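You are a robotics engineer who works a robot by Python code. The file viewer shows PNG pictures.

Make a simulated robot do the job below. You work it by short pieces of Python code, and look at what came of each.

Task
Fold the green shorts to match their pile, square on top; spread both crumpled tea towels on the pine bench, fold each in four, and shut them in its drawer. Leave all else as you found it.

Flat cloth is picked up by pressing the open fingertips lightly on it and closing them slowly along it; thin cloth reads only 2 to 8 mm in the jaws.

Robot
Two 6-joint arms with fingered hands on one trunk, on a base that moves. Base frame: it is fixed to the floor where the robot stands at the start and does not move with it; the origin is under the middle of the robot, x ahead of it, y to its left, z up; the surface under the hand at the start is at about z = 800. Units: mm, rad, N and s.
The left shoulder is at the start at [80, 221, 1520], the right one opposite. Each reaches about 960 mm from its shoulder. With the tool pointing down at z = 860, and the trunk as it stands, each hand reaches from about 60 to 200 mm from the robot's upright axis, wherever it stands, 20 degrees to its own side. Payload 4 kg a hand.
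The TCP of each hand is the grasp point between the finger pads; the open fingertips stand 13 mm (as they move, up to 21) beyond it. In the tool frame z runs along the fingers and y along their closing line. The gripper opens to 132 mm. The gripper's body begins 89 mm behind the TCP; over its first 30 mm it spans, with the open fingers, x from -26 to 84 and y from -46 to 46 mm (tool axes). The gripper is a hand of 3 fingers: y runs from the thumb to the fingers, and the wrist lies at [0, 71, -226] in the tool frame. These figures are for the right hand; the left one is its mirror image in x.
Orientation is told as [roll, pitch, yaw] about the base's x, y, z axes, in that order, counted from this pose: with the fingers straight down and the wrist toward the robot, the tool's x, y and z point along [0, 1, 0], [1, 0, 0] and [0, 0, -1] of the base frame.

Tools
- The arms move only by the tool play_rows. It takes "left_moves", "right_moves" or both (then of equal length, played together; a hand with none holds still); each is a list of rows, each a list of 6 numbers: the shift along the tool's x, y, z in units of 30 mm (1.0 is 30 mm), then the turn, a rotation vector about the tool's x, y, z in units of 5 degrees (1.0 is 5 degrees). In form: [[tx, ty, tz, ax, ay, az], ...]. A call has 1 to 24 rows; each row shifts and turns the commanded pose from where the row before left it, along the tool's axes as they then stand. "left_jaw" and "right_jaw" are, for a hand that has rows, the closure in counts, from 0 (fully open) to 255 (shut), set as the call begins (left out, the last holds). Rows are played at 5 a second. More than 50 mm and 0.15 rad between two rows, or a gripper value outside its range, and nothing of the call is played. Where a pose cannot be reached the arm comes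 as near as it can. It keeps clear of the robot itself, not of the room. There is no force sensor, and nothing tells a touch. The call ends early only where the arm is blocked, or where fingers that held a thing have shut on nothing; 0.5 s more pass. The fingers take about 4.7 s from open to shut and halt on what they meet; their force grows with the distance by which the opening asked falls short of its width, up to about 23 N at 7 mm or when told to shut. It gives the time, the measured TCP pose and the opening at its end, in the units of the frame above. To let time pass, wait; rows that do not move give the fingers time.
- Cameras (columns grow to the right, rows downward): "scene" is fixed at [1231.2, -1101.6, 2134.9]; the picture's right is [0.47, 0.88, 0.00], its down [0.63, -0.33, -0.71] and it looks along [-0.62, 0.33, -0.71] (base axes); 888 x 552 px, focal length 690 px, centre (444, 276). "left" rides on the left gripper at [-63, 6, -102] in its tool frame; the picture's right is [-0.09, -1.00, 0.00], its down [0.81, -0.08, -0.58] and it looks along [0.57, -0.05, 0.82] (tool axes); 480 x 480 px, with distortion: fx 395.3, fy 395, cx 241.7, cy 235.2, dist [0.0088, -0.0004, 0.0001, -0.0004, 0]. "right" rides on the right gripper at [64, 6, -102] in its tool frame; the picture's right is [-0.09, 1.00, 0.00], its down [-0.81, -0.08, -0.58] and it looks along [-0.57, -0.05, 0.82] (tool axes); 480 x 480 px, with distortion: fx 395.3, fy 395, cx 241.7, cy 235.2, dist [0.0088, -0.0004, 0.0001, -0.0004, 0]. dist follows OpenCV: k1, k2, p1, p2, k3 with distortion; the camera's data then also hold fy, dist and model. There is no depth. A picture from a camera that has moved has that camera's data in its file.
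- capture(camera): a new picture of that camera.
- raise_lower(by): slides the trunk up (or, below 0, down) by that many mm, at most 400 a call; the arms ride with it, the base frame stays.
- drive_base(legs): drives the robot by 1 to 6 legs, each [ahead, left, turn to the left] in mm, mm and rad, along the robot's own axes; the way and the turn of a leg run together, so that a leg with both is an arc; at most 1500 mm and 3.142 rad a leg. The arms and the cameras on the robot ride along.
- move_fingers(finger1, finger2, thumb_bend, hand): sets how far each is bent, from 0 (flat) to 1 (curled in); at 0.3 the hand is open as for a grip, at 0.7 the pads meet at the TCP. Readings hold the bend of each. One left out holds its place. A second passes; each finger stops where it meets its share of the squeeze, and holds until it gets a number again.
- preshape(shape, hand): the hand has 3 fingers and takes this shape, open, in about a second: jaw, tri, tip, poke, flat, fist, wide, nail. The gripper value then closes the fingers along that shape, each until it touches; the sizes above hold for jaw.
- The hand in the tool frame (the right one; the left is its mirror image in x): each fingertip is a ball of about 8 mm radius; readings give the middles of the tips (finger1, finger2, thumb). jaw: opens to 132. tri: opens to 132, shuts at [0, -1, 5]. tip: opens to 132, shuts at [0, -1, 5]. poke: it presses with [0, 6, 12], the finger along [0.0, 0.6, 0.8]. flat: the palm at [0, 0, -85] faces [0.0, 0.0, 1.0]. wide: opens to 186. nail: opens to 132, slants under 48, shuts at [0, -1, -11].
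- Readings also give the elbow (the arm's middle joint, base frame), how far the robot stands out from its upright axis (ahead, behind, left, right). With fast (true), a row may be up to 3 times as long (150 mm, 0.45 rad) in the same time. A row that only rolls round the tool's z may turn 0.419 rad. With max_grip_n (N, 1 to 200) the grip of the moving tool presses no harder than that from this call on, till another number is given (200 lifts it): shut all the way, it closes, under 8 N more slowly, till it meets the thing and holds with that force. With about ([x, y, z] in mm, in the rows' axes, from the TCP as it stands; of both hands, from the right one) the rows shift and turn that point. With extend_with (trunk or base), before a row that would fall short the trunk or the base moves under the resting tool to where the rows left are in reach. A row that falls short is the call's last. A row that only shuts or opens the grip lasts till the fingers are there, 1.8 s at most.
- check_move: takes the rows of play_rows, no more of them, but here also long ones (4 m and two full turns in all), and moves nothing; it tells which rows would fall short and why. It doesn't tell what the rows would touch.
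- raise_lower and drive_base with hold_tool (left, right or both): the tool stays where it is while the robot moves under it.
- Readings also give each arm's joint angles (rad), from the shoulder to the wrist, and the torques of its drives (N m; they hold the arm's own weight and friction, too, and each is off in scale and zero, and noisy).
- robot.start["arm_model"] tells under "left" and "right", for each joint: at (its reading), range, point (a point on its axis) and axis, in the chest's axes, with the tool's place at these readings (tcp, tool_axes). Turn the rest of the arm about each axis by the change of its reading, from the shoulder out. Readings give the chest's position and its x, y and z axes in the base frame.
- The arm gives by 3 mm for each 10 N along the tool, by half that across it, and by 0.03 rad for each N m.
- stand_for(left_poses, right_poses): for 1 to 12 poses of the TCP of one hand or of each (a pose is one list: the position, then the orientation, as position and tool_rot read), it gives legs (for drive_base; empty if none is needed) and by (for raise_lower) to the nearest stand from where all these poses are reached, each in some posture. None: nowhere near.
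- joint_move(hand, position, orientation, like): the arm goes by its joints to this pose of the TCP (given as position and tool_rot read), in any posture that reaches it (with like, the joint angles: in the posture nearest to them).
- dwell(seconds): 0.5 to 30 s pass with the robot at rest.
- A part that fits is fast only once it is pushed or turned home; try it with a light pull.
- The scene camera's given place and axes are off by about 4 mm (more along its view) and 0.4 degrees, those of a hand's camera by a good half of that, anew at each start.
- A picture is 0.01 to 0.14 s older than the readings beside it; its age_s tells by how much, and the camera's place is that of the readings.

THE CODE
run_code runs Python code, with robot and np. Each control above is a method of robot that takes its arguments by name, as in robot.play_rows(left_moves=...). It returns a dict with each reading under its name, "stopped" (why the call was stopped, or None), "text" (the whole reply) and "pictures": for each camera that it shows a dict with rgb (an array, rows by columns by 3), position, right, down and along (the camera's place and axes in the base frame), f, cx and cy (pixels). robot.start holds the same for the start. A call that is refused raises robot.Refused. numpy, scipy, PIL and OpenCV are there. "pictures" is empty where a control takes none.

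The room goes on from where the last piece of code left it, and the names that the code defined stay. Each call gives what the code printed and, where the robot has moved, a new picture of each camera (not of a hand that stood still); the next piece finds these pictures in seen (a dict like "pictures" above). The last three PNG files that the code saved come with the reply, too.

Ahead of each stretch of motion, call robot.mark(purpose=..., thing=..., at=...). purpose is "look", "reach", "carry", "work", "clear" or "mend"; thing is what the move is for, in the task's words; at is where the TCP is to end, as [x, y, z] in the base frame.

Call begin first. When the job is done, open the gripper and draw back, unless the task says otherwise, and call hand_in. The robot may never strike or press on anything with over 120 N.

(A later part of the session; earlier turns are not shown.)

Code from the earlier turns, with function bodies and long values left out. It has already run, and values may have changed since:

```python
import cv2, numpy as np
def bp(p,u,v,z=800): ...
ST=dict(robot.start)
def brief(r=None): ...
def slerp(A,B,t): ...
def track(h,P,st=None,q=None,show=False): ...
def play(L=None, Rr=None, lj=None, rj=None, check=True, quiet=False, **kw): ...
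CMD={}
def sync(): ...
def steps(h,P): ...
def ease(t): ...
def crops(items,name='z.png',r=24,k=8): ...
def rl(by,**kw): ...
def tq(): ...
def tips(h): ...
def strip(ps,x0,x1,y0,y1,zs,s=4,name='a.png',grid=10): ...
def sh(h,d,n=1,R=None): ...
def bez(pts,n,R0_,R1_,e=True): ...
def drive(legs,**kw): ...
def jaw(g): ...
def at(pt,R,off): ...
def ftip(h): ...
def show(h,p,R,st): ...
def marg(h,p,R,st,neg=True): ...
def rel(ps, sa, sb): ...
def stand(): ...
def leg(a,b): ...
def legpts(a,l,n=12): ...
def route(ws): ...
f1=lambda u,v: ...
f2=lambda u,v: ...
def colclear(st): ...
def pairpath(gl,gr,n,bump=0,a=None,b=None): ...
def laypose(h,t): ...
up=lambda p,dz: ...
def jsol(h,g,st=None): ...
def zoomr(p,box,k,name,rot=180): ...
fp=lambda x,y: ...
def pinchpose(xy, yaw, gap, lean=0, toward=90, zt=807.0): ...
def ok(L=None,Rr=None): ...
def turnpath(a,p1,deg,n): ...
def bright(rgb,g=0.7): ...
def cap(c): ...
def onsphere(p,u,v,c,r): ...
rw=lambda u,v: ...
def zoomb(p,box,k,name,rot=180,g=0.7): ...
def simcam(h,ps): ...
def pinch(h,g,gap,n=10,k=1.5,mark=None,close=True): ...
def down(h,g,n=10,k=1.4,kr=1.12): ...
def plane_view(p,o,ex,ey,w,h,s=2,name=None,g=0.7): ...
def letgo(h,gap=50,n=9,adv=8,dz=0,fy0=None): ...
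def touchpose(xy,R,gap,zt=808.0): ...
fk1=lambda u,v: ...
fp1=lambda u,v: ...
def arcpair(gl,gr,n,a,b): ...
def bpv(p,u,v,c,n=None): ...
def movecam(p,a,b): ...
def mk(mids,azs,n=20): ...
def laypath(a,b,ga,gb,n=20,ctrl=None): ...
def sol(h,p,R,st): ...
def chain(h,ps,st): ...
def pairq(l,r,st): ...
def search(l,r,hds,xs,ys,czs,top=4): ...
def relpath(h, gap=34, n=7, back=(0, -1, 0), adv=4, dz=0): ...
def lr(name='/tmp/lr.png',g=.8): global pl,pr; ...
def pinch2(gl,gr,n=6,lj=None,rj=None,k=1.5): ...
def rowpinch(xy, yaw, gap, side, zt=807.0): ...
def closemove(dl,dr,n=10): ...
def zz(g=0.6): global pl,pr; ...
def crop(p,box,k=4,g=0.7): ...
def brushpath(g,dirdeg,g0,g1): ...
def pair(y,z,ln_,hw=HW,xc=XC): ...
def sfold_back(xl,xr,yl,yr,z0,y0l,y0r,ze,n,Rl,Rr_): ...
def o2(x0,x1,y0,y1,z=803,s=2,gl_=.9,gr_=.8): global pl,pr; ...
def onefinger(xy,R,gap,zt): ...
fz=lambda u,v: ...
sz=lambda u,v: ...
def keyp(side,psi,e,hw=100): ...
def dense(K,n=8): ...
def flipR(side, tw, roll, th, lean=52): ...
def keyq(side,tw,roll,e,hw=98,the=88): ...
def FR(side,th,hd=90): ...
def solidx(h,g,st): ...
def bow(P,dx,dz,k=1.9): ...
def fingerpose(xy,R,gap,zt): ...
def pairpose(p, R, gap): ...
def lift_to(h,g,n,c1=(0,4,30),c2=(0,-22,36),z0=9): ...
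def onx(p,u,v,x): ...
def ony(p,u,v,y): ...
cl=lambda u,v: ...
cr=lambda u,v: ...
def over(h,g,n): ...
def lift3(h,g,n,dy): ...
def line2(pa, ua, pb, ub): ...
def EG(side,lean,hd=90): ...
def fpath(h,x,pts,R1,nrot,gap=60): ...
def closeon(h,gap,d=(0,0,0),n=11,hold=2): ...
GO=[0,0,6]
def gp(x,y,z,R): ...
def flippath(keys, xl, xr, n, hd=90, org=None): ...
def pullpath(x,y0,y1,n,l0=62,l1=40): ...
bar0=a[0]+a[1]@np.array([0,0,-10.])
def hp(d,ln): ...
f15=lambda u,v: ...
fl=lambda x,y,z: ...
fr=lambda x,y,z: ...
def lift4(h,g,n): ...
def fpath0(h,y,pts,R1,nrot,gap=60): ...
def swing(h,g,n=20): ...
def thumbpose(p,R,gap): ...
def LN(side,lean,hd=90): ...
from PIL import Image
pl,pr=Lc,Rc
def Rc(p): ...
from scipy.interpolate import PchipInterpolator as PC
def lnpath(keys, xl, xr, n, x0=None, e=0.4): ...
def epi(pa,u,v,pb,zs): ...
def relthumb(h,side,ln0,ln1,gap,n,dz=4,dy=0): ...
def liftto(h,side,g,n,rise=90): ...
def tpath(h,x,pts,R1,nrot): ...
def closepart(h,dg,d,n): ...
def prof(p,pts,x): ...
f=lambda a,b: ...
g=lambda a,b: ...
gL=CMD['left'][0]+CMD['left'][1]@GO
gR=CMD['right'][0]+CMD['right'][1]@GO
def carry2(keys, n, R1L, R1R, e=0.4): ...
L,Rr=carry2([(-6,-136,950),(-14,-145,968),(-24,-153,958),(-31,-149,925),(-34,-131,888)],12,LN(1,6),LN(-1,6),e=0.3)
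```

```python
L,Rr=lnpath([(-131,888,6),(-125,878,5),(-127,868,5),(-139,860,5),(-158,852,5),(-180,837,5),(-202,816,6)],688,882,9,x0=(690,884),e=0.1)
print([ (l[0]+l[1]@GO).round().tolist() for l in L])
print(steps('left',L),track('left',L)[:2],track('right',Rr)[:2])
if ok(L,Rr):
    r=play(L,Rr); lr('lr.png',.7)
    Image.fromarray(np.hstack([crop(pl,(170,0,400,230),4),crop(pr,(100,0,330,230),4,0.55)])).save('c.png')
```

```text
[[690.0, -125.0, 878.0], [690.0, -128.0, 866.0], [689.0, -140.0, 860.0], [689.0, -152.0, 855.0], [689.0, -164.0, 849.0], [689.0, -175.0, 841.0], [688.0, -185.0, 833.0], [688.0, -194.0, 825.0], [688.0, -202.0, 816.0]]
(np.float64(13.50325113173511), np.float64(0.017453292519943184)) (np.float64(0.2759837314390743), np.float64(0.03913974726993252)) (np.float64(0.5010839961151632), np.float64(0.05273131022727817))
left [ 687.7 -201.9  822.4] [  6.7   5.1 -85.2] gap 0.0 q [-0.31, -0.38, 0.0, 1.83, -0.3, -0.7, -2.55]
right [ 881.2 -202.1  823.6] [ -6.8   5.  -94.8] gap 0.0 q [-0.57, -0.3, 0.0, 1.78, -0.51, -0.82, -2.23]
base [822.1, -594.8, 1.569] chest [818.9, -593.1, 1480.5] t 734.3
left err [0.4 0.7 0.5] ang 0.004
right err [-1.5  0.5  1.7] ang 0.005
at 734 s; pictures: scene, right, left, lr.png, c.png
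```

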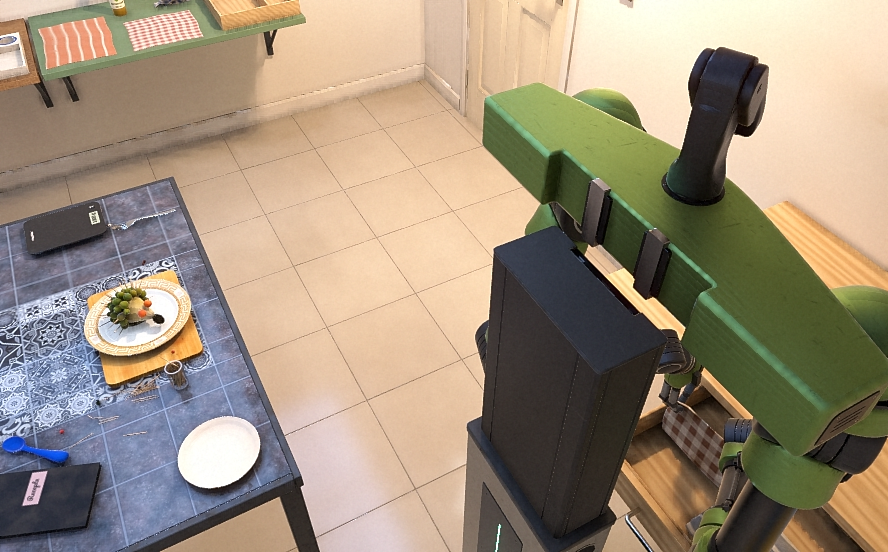

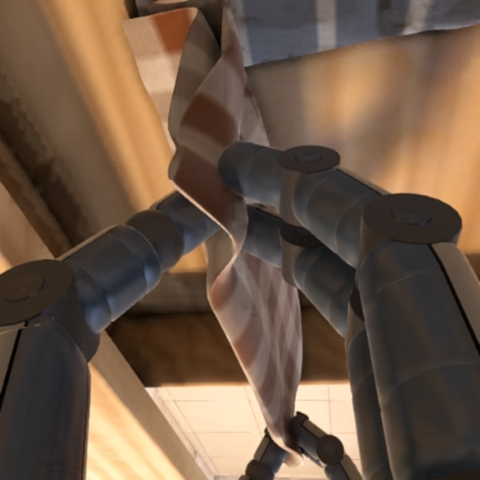

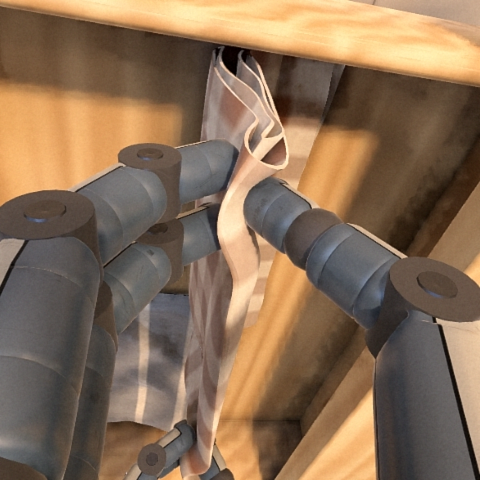

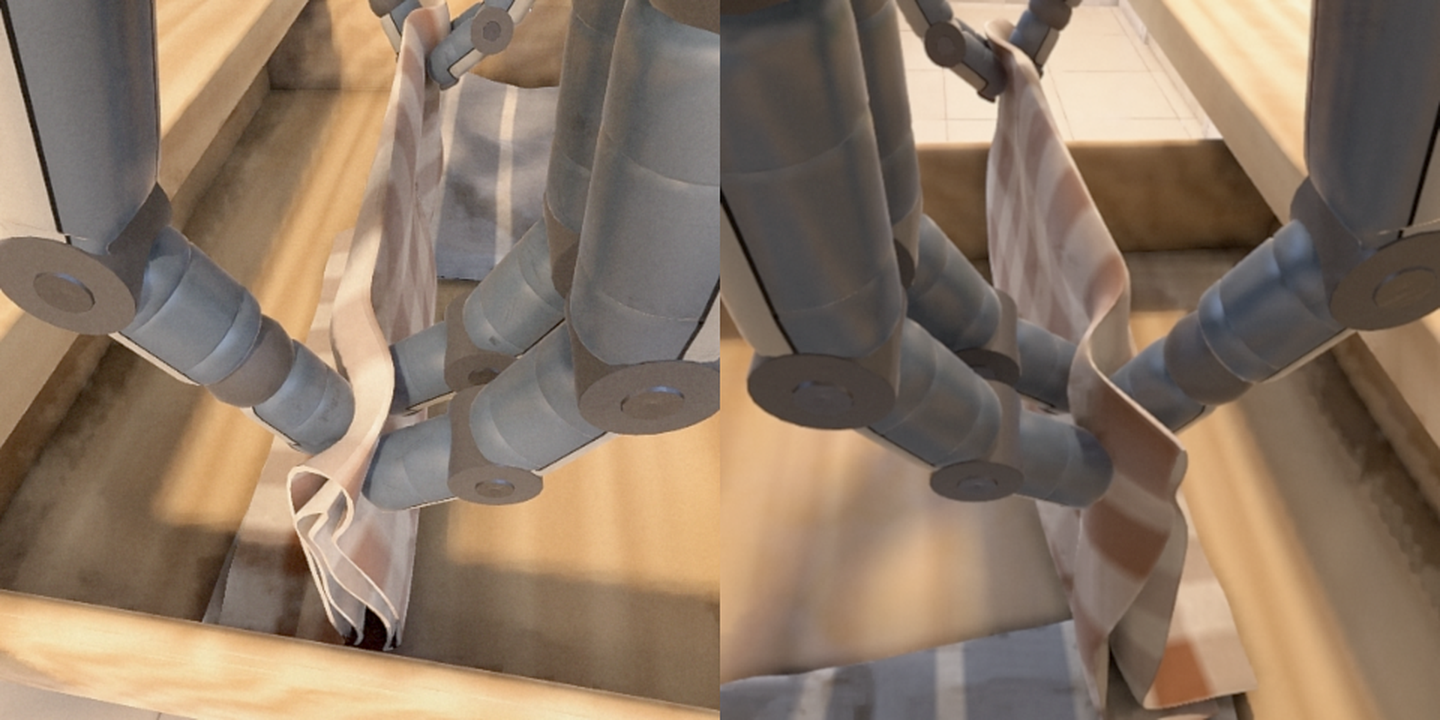

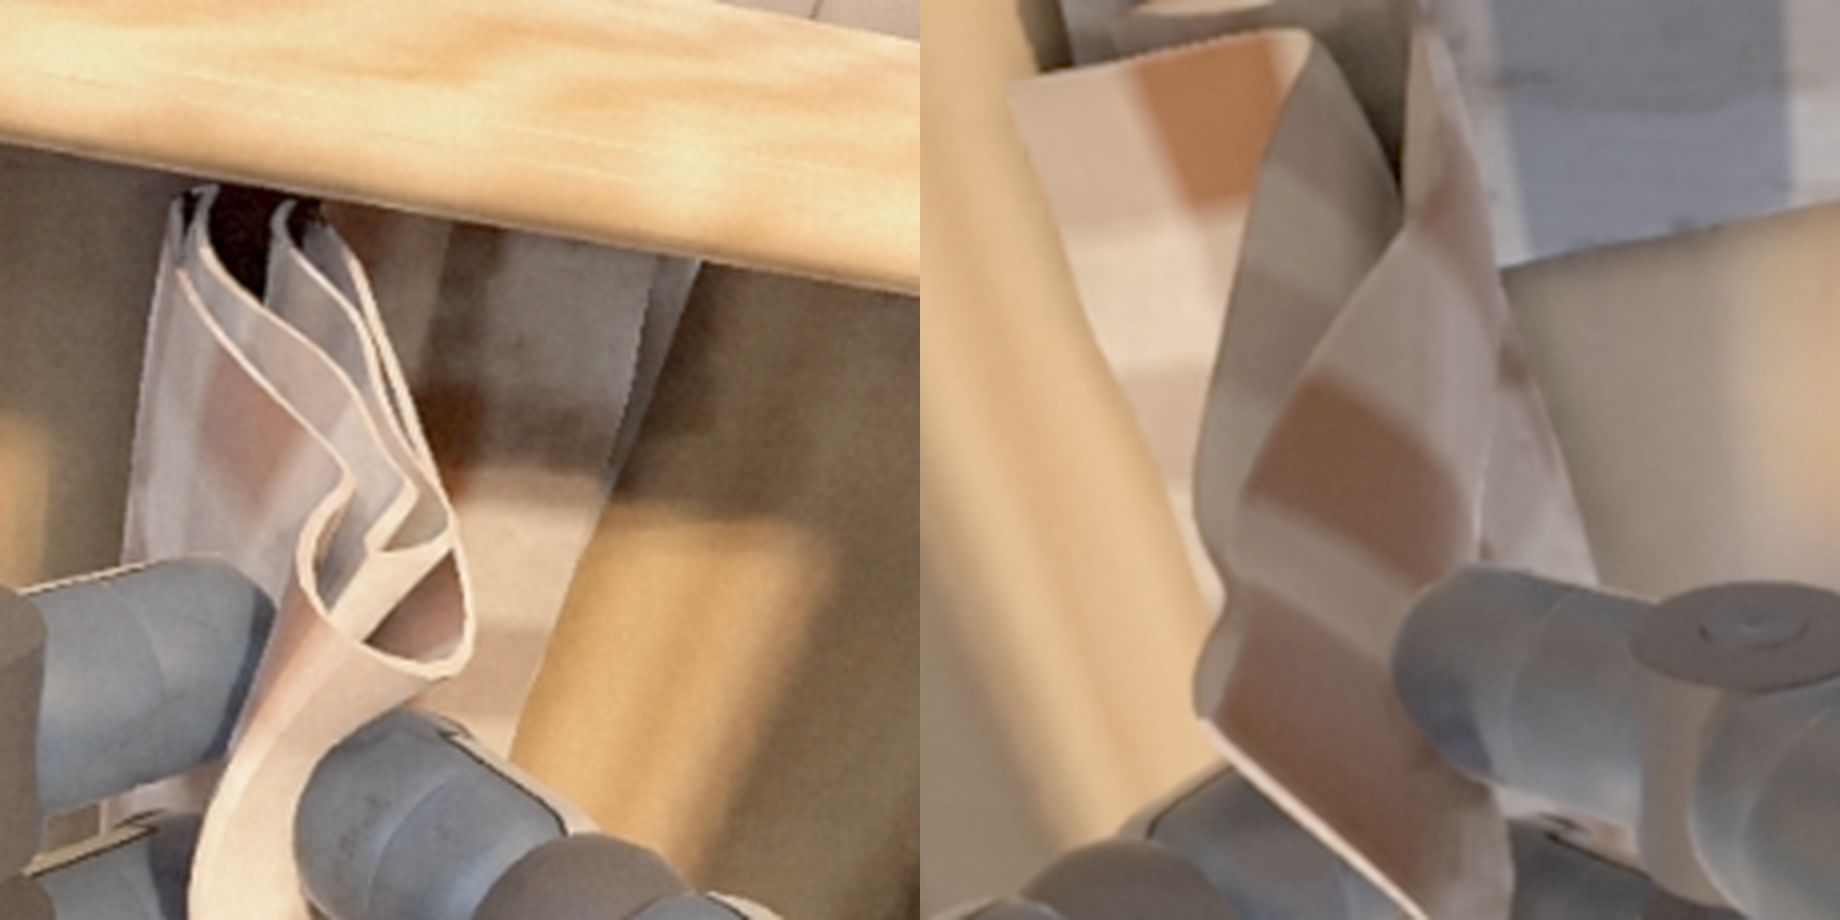

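```python
print('tail',bp(pl,346,66,694),bp(pl,333,64,698),bp(pr,122,22,705), 'wall',bp(pl,170,35,762),bp(pl,400,73,762))
L,_=lnpath([(-202,816,6),(-228,788,7),(-254,760,9),(-277,733,12),(-295,714,15)],695,889,9,x0=(688,882),e=0.5)
_,Rr=lnpath([(-202,816,6),(-228,790,7),(-254,764,9),(-277,740,12),(-295,723,15)],695,889,9,x0=(688,882),e=0.5)
for p,R in L[-4:]:
    print([(p+R@np.array(o)).round().tolist() for o in((-25,46,-45),(-25,25,-15),(-28,46,-75),(-84,46,-89),(-84,-46,-89))])
print(steps('left',L),track('left',L)[:2],track('right',Rr)[:2])
```

```text
tail [ 678.1 -134.3  694. ] [ 677.1 -143.4  698. ] [ 914.4 -138.4  705. ] wall [ 657.9 -228.4  762. ] [ 657.8 -138.8  762. ]
[[666.0, -322.0, 784.0], [668.0, -296.0, 759.0], [660.0, -328.0, 813.0], [603.0, -334.0, 820.0], [595.0, -244.0, 836.0]]
[[667.0, -334.0, 771.0], [669.0, -307.0, 746.0], [661.0, -340.0, 800.0], [604.0, -346.0, 806.0], [596.0, -256.0, 824.0]]
[[668.0, -344.0, 759.0], [669.0, -317.0, 734.0], [662.0, -351.0, 788.0], [605.0, -358.0, 794.0], [597.0, -268.0, 814.0]]
[[669.0, -354.0, 749.0], [670.0, -326.0, 725.0], [662.0, -362.0, 777.0], [605.0, -368.0, 783.0], [597.0, -279.0, 806.0]]
(np.float64(17.62505865092261), np.float64(0.02667866547403569)) (np.float64(0.4976894556384872), np.float64(0.20866519598958333)) (np.float64(0.7235568757427993), np.float64(0.1390754648084891))
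at 734 s; pictures: none, as the robot has not moved
```

```python
if ok(L,Rr):
    r=play(L,Rr); lr('lr.png',.7)
```

```text
left [ 695.8 -295.3  720.8] [  7.8  14.2 -84.9] gap 0.0 q [-0.7, -0.51, 0.0, 1.52, -1.29, -0.55, -1.32]
right [ 888.3 -296.8  730.5] [ -7.6  14.  -95.3] gap 0.0 q [-0.96, -0.43, 0.0, 1.52, -1.16, -0.79, -1.31]
base [822.1, -594.8, 1.569] chest [819.0, -593.8, 1480.5] t 736.7
left err [1.5 1.2 1. ] ang 0.005
right err [-1.4 -0.3  1.7] ang 0.003
at 737 s; pictures: scene, right, left, lr.png
```

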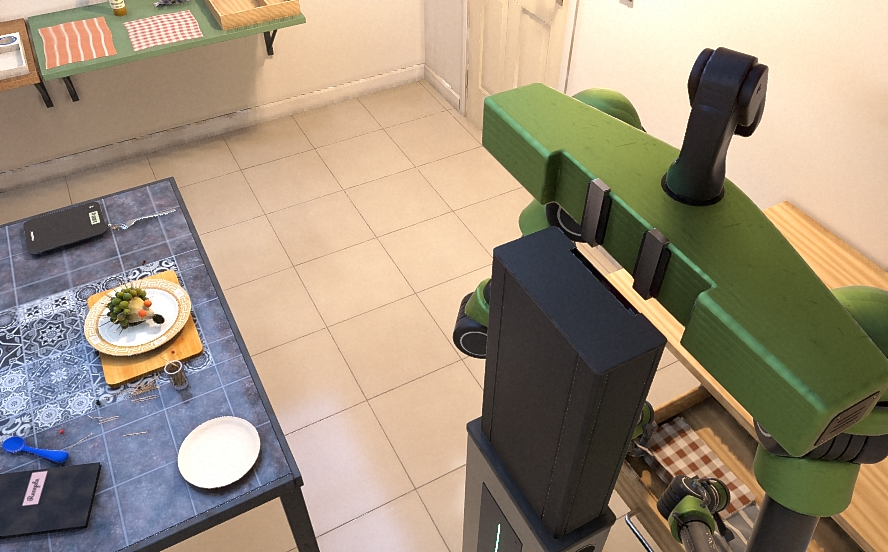

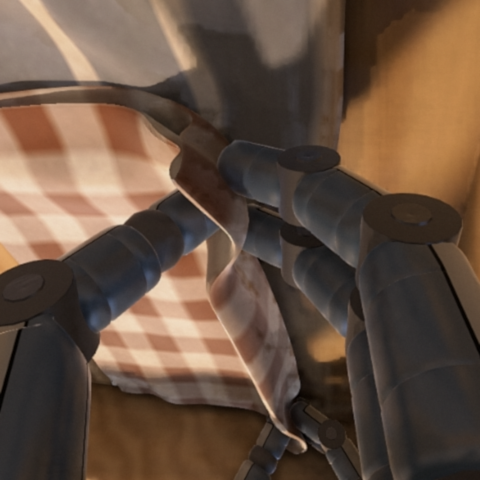

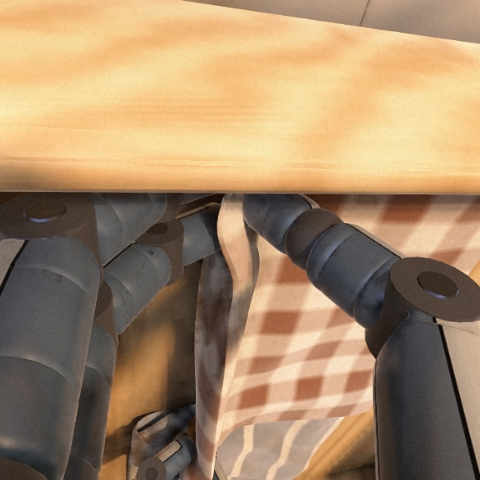

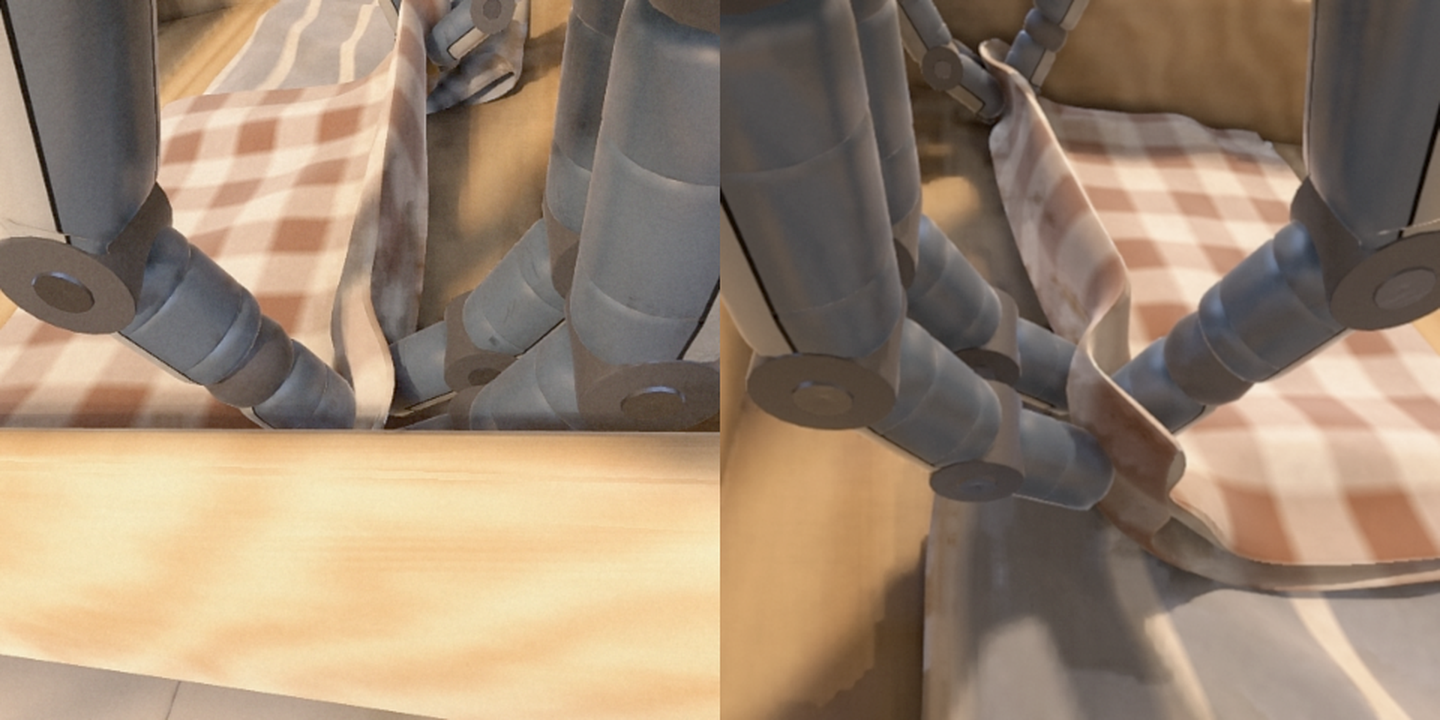

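```python
brief()
robot.mark(purpose='clear',thing='folded checked tea towel',at=[695,-310,728])
L=relthumb('left',1,15,-4,32,7,dz=3,dy=1); Rr=relthumb('right',-1,15,-4,32,7,dz=2,dy=-1)
print([(p+R@np.array([-25,60,-45])).round().tolist() for p,R in L][-1],steps('left',L),track('left',L)[:2],track('right',Rr)[:2])
if ok(L,Rr):
    r=play(L,Rr,lj=jaw(32),rj=jaw(32)); lr('lr.png',.7)
```

```text
left [ 695.8 -295.3  720.8] [  7.8  14.2 -84.9] gap 0.0 q [-0.7, -0.51, 0.0, 1.52, -1.29, -0.55, -1.32]
right [ 888.3 -296.8  730.5] [ -7.6  14.  -95.3] gap 0.0 q [-0.96, -0.43, 0.0, 1.52, -1.16, -0.79, -1.31]
base [822.1, -594.8, 1.569] chest [819.0, -593.8, 1480.5] t 736.7
[671.0, -369.0, 774.0] (np.float64(2.719183504777684), np.float64(0.054479205937251717)) (np.float64(0.6542498454924228), np.float64(0.17602587025173144)) (np.float64(0.7264072381859652), np.float64(0.1174074425306666))
left [ 695.3 -310.1  726.7] [  5.9  -4.9 -84.8] gap 32.1 q [-0.48, -0.45, 0.0, 1.62, -0.43, -0.64, -2.25]
right [ 887.7 -312.2  736.3] [ -6.   -4.9 -95.1] gap 32.9 q [-0.73, -0.39, 0.0, 1.61, -0.54, -0.79, -1.98]
base [822.1, -594.8, 1.569] chest [818.9, -593.6, 1480.5] t 738.9
left err [-0.4  0.1 -0.3] ang 0.003
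right err [-0.6  0.   1.3] ang 0.003
at 739 s; pictures: scene, right, left, lr.png
```

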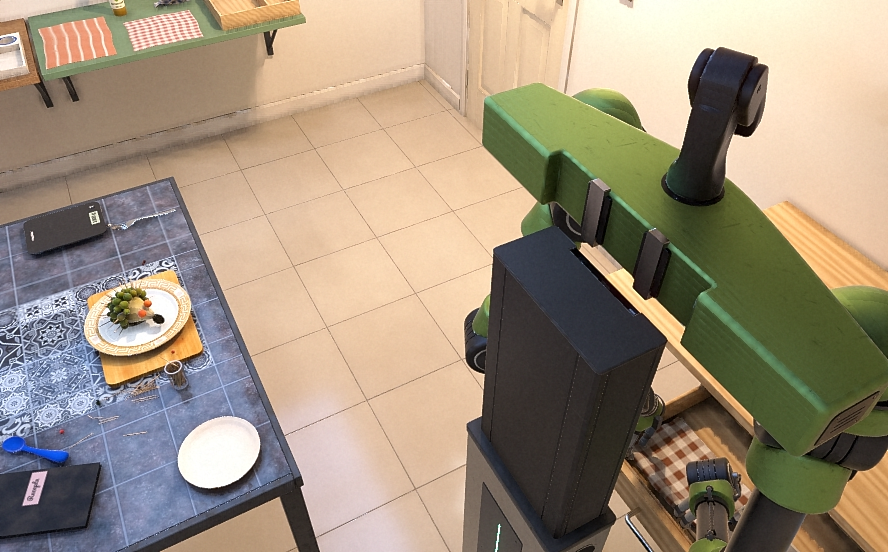

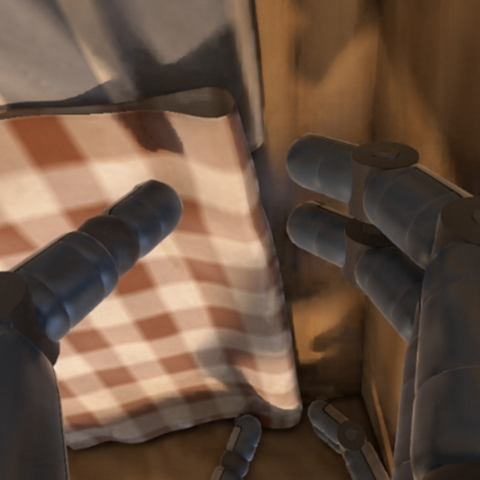

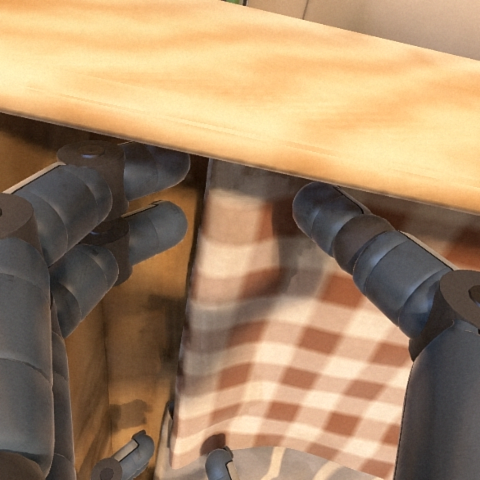

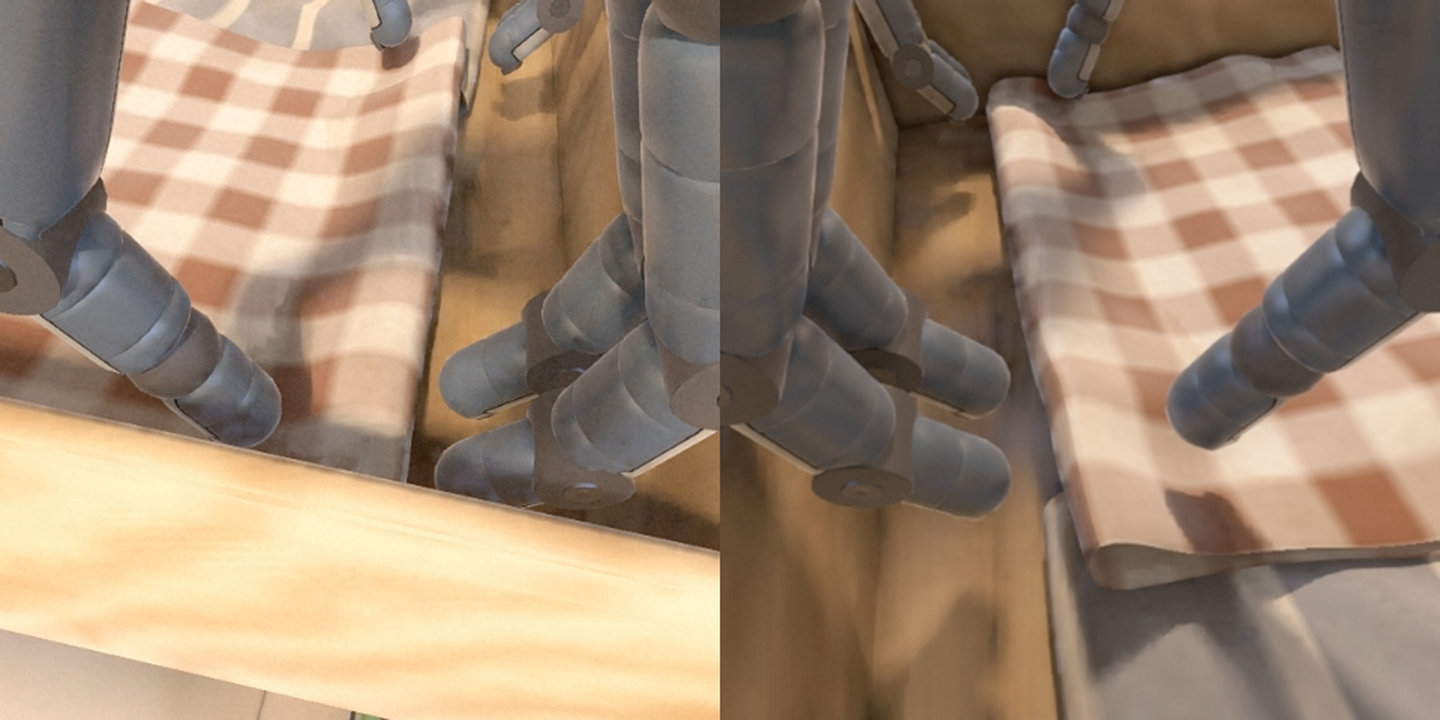

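```python
import linecache
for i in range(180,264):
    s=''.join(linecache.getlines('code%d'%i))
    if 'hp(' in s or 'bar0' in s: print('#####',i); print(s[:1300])
for by in(-597,-660,-700,-730):
  for cz in(1480,1420,1380):
    s=(819,by,90,cz); out=[]
    for d,ln in((335,30),(320,30),(320,44),(240,45),(160,50),(80,58),(0,62)):
        o=sol('right',*hp(d,ln),s); out.append(None if o is None else (round(float(o[1]),2),round(float(o[0][0]),1),round(float(o[0][1]),1)))
    print(by,cz,out)
```

```text
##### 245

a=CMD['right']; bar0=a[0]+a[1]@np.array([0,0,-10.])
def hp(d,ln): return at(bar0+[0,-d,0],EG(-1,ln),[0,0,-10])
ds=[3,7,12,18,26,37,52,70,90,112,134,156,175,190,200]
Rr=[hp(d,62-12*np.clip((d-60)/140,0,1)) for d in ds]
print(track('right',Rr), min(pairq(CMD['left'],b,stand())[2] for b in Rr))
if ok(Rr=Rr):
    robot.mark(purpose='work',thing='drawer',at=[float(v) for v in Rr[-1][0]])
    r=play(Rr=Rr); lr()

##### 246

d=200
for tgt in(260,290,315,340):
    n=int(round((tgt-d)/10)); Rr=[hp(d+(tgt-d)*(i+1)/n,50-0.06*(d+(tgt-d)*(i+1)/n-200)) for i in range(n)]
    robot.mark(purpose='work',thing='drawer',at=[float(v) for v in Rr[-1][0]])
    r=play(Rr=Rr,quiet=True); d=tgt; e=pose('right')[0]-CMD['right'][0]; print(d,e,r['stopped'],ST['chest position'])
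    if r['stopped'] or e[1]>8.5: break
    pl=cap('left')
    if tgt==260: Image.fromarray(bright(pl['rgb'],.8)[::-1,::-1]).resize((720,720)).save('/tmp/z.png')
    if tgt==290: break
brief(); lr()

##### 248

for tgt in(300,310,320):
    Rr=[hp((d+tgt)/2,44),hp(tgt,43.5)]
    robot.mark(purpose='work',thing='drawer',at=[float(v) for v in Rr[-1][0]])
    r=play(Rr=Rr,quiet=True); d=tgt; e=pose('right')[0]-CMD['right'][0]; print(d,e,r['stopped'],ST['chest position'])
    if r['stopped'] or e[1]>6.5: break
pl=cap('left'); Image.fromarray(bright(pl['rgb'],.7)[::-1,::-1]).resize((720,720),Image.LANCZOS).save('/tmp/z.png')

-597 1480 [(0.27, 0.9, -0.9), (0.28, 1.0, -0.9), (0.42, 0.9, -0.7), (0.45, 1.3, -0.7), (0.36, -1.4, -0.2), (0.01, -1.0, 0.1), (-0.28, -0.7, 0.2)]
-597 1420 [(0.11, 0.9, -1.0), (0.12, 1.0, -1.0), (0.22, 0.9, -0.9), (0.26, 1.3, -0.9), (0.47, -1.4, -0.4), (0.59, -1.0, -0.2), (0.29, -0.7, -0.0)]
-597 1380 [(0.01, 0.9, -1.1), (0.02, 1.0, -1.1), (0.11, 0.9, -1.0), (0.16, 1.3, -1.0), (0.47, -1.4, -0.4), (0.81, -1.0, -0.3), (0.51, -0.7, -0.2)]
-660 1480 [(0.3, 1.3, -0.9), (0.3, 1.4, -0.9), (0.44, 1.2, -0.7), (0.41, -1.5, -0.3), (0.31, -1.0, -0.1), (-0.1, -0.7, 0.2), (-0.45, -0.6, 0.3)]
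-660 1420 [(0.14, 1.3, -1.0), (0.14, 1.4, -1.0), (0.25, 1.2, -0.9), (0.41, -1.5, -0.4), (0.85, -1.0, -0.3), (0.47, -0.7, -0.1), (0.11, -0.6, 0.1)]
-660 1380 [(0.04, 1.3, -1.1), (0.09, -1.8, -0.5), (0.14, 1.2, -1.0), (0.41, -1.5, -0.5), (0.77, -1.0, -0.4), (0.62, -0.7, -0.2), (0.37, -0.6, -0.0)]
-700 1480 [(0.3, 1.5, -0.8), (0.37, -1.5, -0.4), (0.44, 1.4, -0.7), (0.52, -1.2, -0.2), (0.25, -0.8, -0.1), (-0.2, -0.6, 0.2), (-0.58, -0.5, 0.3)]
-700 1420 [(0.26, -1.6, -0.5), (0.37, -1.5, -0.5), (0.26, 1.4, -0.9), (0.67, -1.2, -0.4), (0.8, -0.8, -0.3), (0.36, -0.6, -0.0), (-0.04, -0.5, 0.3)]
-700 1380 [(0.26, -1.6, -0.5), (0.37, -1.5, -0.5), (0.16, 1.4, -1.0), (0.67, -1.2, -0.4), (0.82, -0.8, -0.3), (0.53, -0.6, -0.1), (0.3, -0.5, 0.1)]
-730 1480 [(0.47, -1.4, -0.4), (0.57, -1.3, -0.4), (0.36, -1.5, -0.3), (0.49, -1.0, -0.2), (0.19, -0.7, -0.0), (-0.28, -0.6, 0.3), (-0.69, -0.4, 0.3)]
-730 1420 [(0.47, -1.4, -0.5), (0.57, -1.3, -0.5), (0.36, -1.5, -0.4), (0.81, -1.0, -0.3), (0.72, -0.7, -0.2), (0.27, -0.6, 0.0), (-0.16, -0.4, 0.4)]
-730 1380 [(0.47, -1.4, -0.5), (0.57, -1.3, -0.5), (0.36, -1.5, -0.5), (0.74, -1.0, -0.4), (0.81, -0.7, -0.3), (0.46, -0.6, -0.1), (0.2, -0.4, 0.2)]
at 739 s; pictures: none, as the robot has not moved
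```

```python
stD=(819,-745,90,1365); st=stand()
g=hp(320,38); preR=(g[0]-g[1][:,2]*48,g[1])
for nm,ps_ in(('pre',preR),('grip',g),('mid',hp(160,50)),('end',hp(0,62)),('end+',hp(-4,62))): o=sol('right',*ps_,stD); print(nm,ps_[0],round(o[1],2),np.round(o[0],1))
gR=rel(preR,stD,st); gL=(np.array([672,-245,1000.]),LN(1,14)); print(gR[0])
def lift2(h,g,n,rise):
    a=CMD[h]; P=bez([a[0],a[0]+[0,8,rise],g[0]],n,a[1],g[1])
    return [(p,slerp(a[1],g[1],ease(np.clip((i-1)/(n-2),0,1)))) for i,(p,R) in enumerate(P)]
L=lift2('left',gL,13,130); Rr=lift2('right',gR,13,120)
print([((p+R@np.array([0,64,-45]))[1:].round().tolist(),(p+R@np.array([0,30,13]))[1:].round().tolist()) for p,R in Rr])
print([((p+R@np.array([-25,70,-45])).round().tolist()) for p,R in L[:5]])
print(steps('left',L),track('left',L),track('right',Rr),min(pairq(a,b,st)[2] for a,b in zip(L,Rr)),ok(L,Rr))
print([round(pairq(rel(gL,st,stD),hp(d,ln),stD)[2]) for d,ln in((320,38),(160,50),(0,62))])
```

```text
pre [ 895.  -464.2  756.9] 0.34 [-1.5 -0.6  1.8 -1.4 -1.5 -1.3]
grip [ 895.  -434.6  719.1] 0.54 [-1.3 -0.5  1.7 -1.5 -1.3 -1.2]
mid [ 895.  -273.1  720.5] 0.81 [-0.7 -0.3  1.4 -2.  -0.8 -0.9]
end [ 895.  -111.9  722.2] 0.24 [-0.4  0.2  0.8 -2.6 -0.9 -0.4]
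end+ [ 895.  -107.9  722.2] 0.23 [-0.4  0.2  0.7 -2.6 -0.9 -0.4]
[ 895.2 -315.8  872.4]
[([-372.0, 791.0], [-343.0, 731.0]), ([-371.0, 800.0], [-342.0, 739.0]), ([-373.0, 807.0], [-341.0, 748.0]), ([-375.0, 815.0], [-340.0, 758.0]), ([-377.0, 823.0], [-338.0, 769.0]), ([-380.0, 831.0], [-337.0, 780.0]), ([-382.0, 839.0], [-335.0, 791.0]), ([-384.0, 846.0], [-333.0, 803.0]), ([-386.0, 852.0], [-331.0, 813.0]), ([-388.0, 858.0], [-330.0, 823.0]), ([-390.0, 862.0], [-330.0, 832.0]), ([-392.0, 866.0], [-330.0, 839.0]), ([-394.0, 868.0], [-331.0, 844.0])]
[[672.0, -378.0, 788.0], [672.0, -376.0, 805.0], [671.0, -375.0, 824.0], [670.0, -372.0, 846.0], [669.0, -369.0, 869.0]]
(np.float64(27.952010432377836), np.float64(0.036634729128035)) (np.float64(0.13143109213361326), np.float64(0.08439982256110423), array([-0.4, -0.6,  2.4, -0.3, -0.9, -2.6])) (np.float64(0.3396660459463152), np.float64(0.11493317729483232), array([-1.5, -0.6,  1.8, -1.4, -1.5, -1.3])) 221.10979577304144 True
[316, 312, 317]
at 739 s; pictures: scene
```

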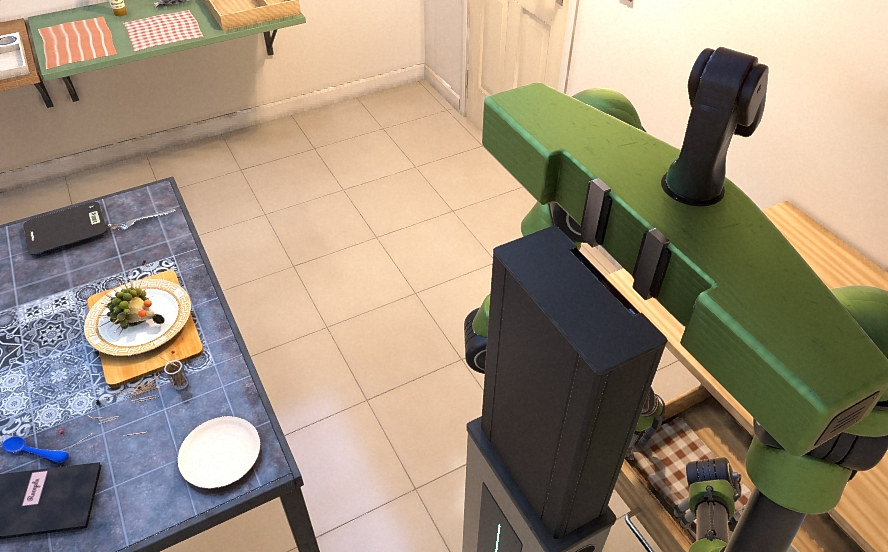

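```python
g=hp(320,44); preR=(g[0]-g[1][:,2]*46,g[1]); print(round(sol('right',*preR,stD)[1],2))
gR=rel(preR,stD,st); gL=(np.array([672,-235,975.]),LN(1,12))
L=lift2('left',gL,13,120); Rr=lift2('right',gR,13,120)
print(track('left',L)[:2],track('right',Rr)[:2])
if ok(L,Rr):
    robot.mark(purpose='reach',thing='drawer handle',at=[float(v) for v in preR[0]])
    r=play(L,Rr,lj=jaw(110),rj=jaw(38)); lr('lr.png',.7); o2(640,1160,-390,-70,z=700,s=1.8,gl_=.75,gr_=.65)
```

```text
0.24
(np.float64(0.21372063792124907), np.float64(0.07729349486616055)) (np.float64(0.23920952970672316), np.float64(0.13072100637750816))
left [ 671.7 -234.8  975.2] [  7.2  11.2 -84.9] gap 110.4 q [-0.32, -0.56, 0.0, 2.36, -0.28, -0.93, -2.63]
right [ 895.3 -317.3  868.2] [ -0.5  43.8 -90.5] gap 37.5 q [-1.64, -0.54, 0.0, 1.75, -1.44, -1.6, -1.19]
base [822.1, -594.8, 1.569] chest [819.2, -593.6, 1480.5] t 742.8
left err [-0.3  0.2  0.2] ang 0.002
right err [ 0.1  0.2 -0.1] ang 0.007
at 743 s; pictures: scene, right, left, lr.png, o.png
```

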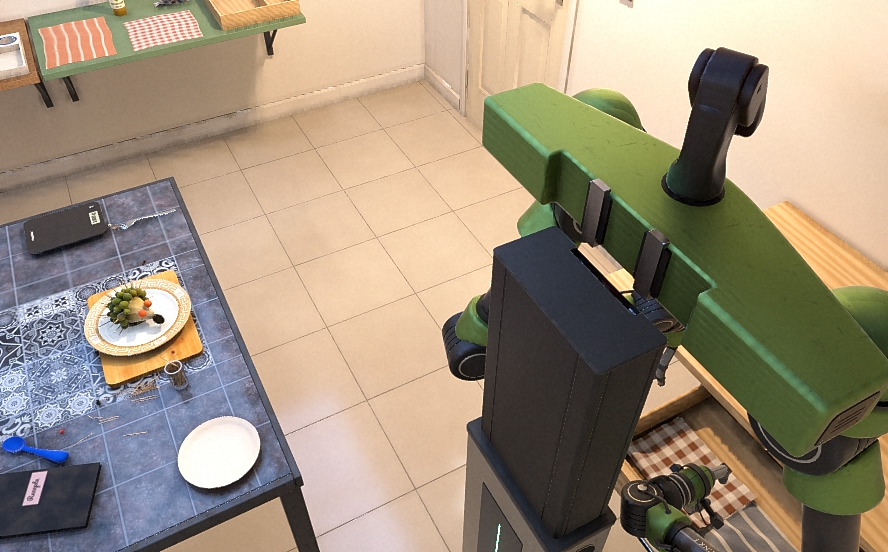

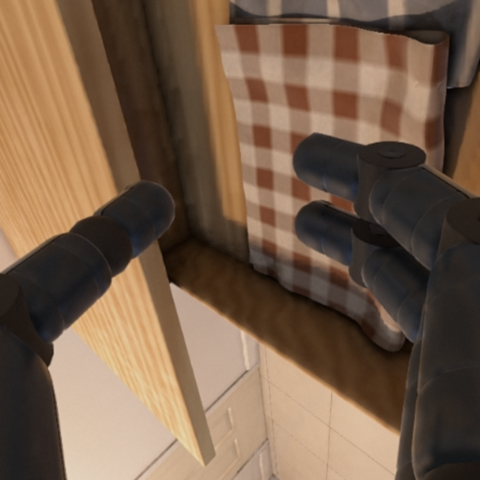

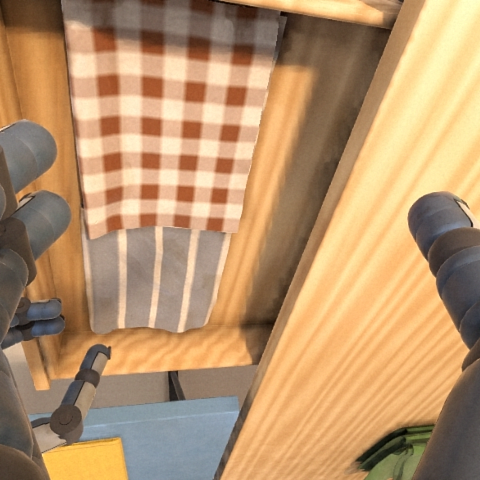

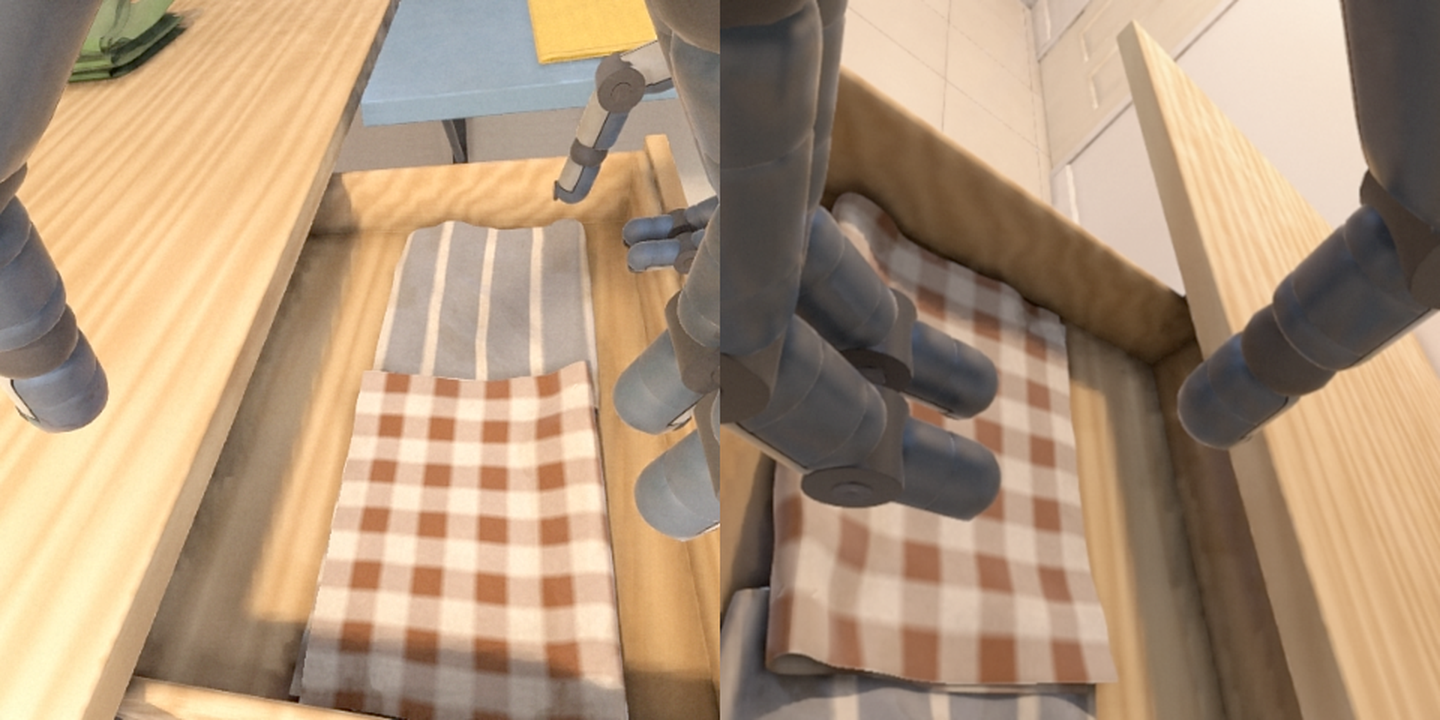

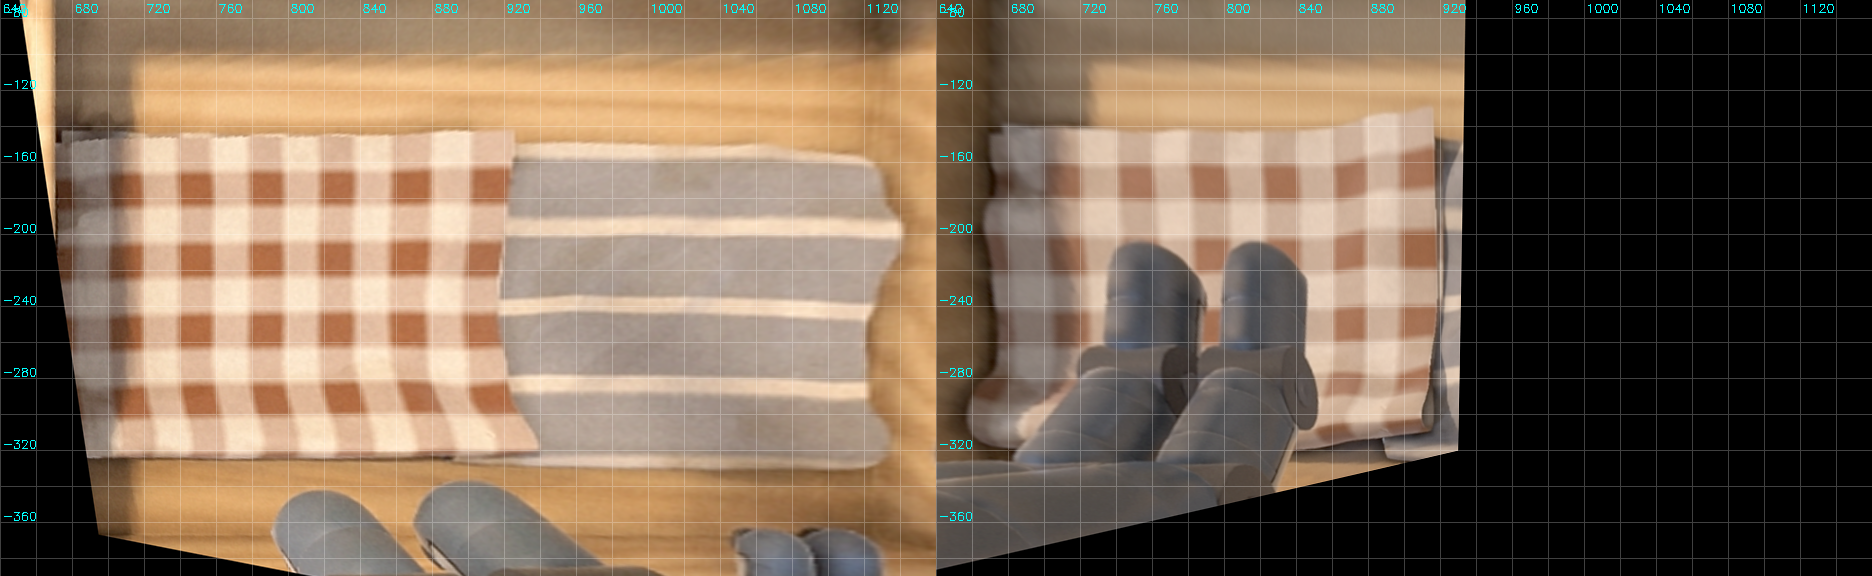

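```python
print(ST['stands out'])
r=drive(route([(819,-745,90)]))
if not r['stopped']:
    rl(1365-ST['chest position'][2]); sync(); brief(); lr('lr.png',.7); print(tips('right'),preR[0])
```

```text
[430.0, 290.0, 340.0, 450.0]
[-148.4    0.1    0. ] clear 244 ymin -745
left [ 671.  -383.7  974.6] [  7.2  11.1 -84.7] gap 110.4 q [-0.32, -0.56, 0.0, 2.35, -0.28, -0.93, -2.63]
right [ 894.4 -465.7  868.3] [ -0.1  44.  -90.1] gap 37.5 q [-1.64, -0.54, 0.0, 1.74, -1.45, -1.6, -1.2]
base [821.3, -746.6, 1.574] chest [819.1, -742.4, 1480.5] t 745.0
left [ 670.9 -383.7  860.1] [  7.2  11.2 -84.7] gap 110.4 q [-0.32, -0.56, 0.0, 2.36, -0.28, -0.93, -2.63]
right [ 894.2 -465.9  753.8] [ -0.1  44.1 -90.2] gap 37.5 q [-1.64, -0.54, 0.0, 1.75, -1.45, -1.6, -1.2]
base [821.3, -746.6, 1.572] chest [819.1, -743.3, 1365.1] t 747.0
[[ 906.  -482.5  731.9]
 [ 882.4 -482.2  730.9]
 [ 894.2 -443.9  770.4]] [ 895.  -465.8  752.8]
at 747 s; pictures: scene, right, left, lr.png
```

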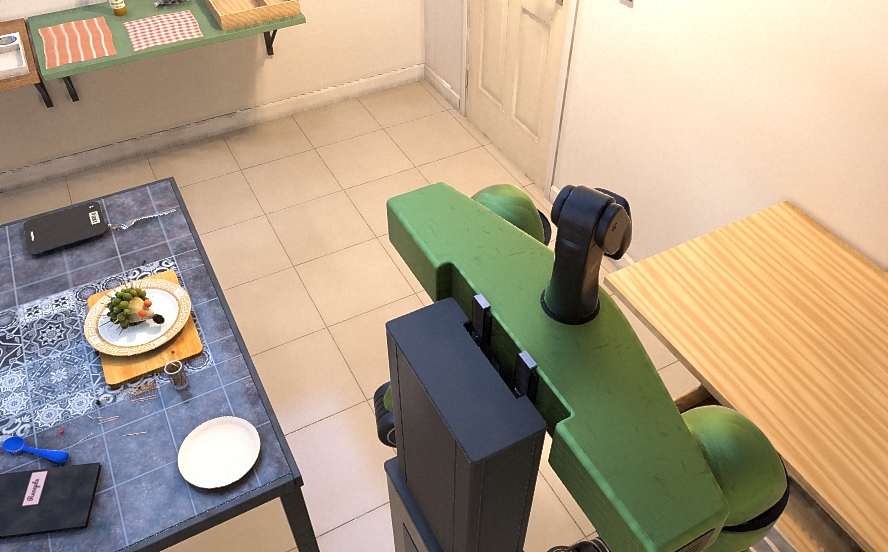

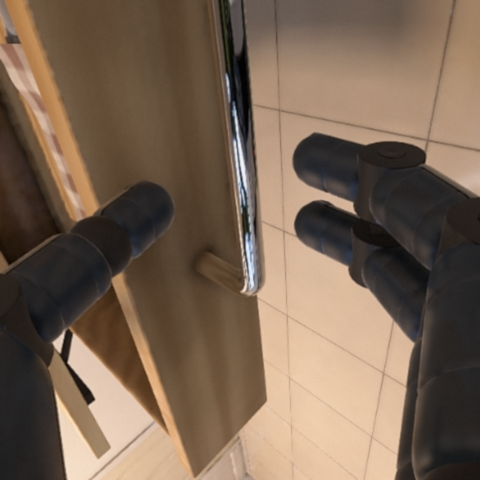

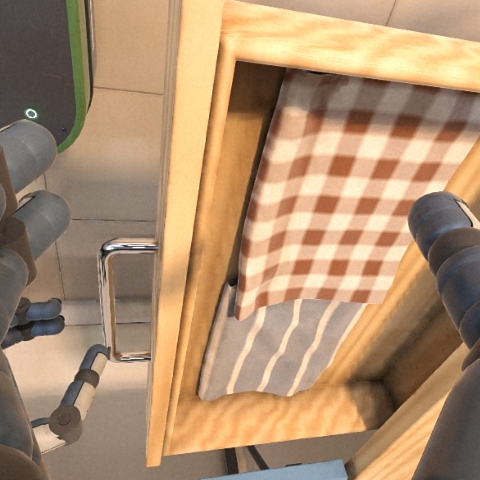

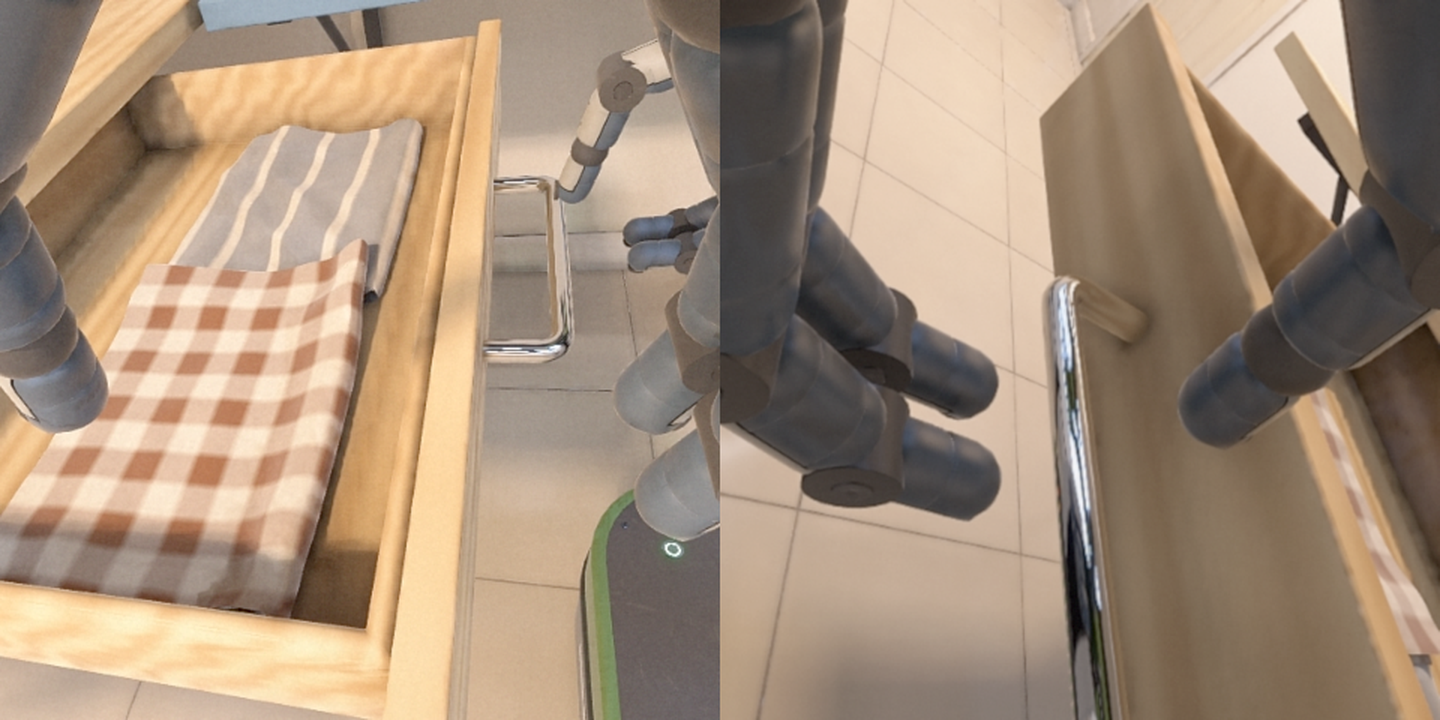

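```python
A,b=line2(pl,[(103,275),(108,330)],pr,[(234,30),(242,140),(249,240)])
yz=np.linalg.lstsq(A,b,rcond=None)[0]; print('bar',yz,A@yz-b,'expected',bar0+[0,-320,0])
print('checked corner',ony(pl,237,319,-316),ony(pl,237,319,-312),onx(pl,237,319,914))
print('striped hem crest',onx(pl,288,396,1120))
```

```text
bar [-439.2  724.7] [ 0.6 -0.6  1.   0.1 -1.1] expected [ 895.  -440.8  726.9]
checked corner [ 917.7 -316.   723. ] [ 930.7 -312.   713.8] [ 914.  -317.1  725.7]
striped hem crest [1120.  -202.9  714.1]
at 747 s; pictures: none, as the robot has not moved
```

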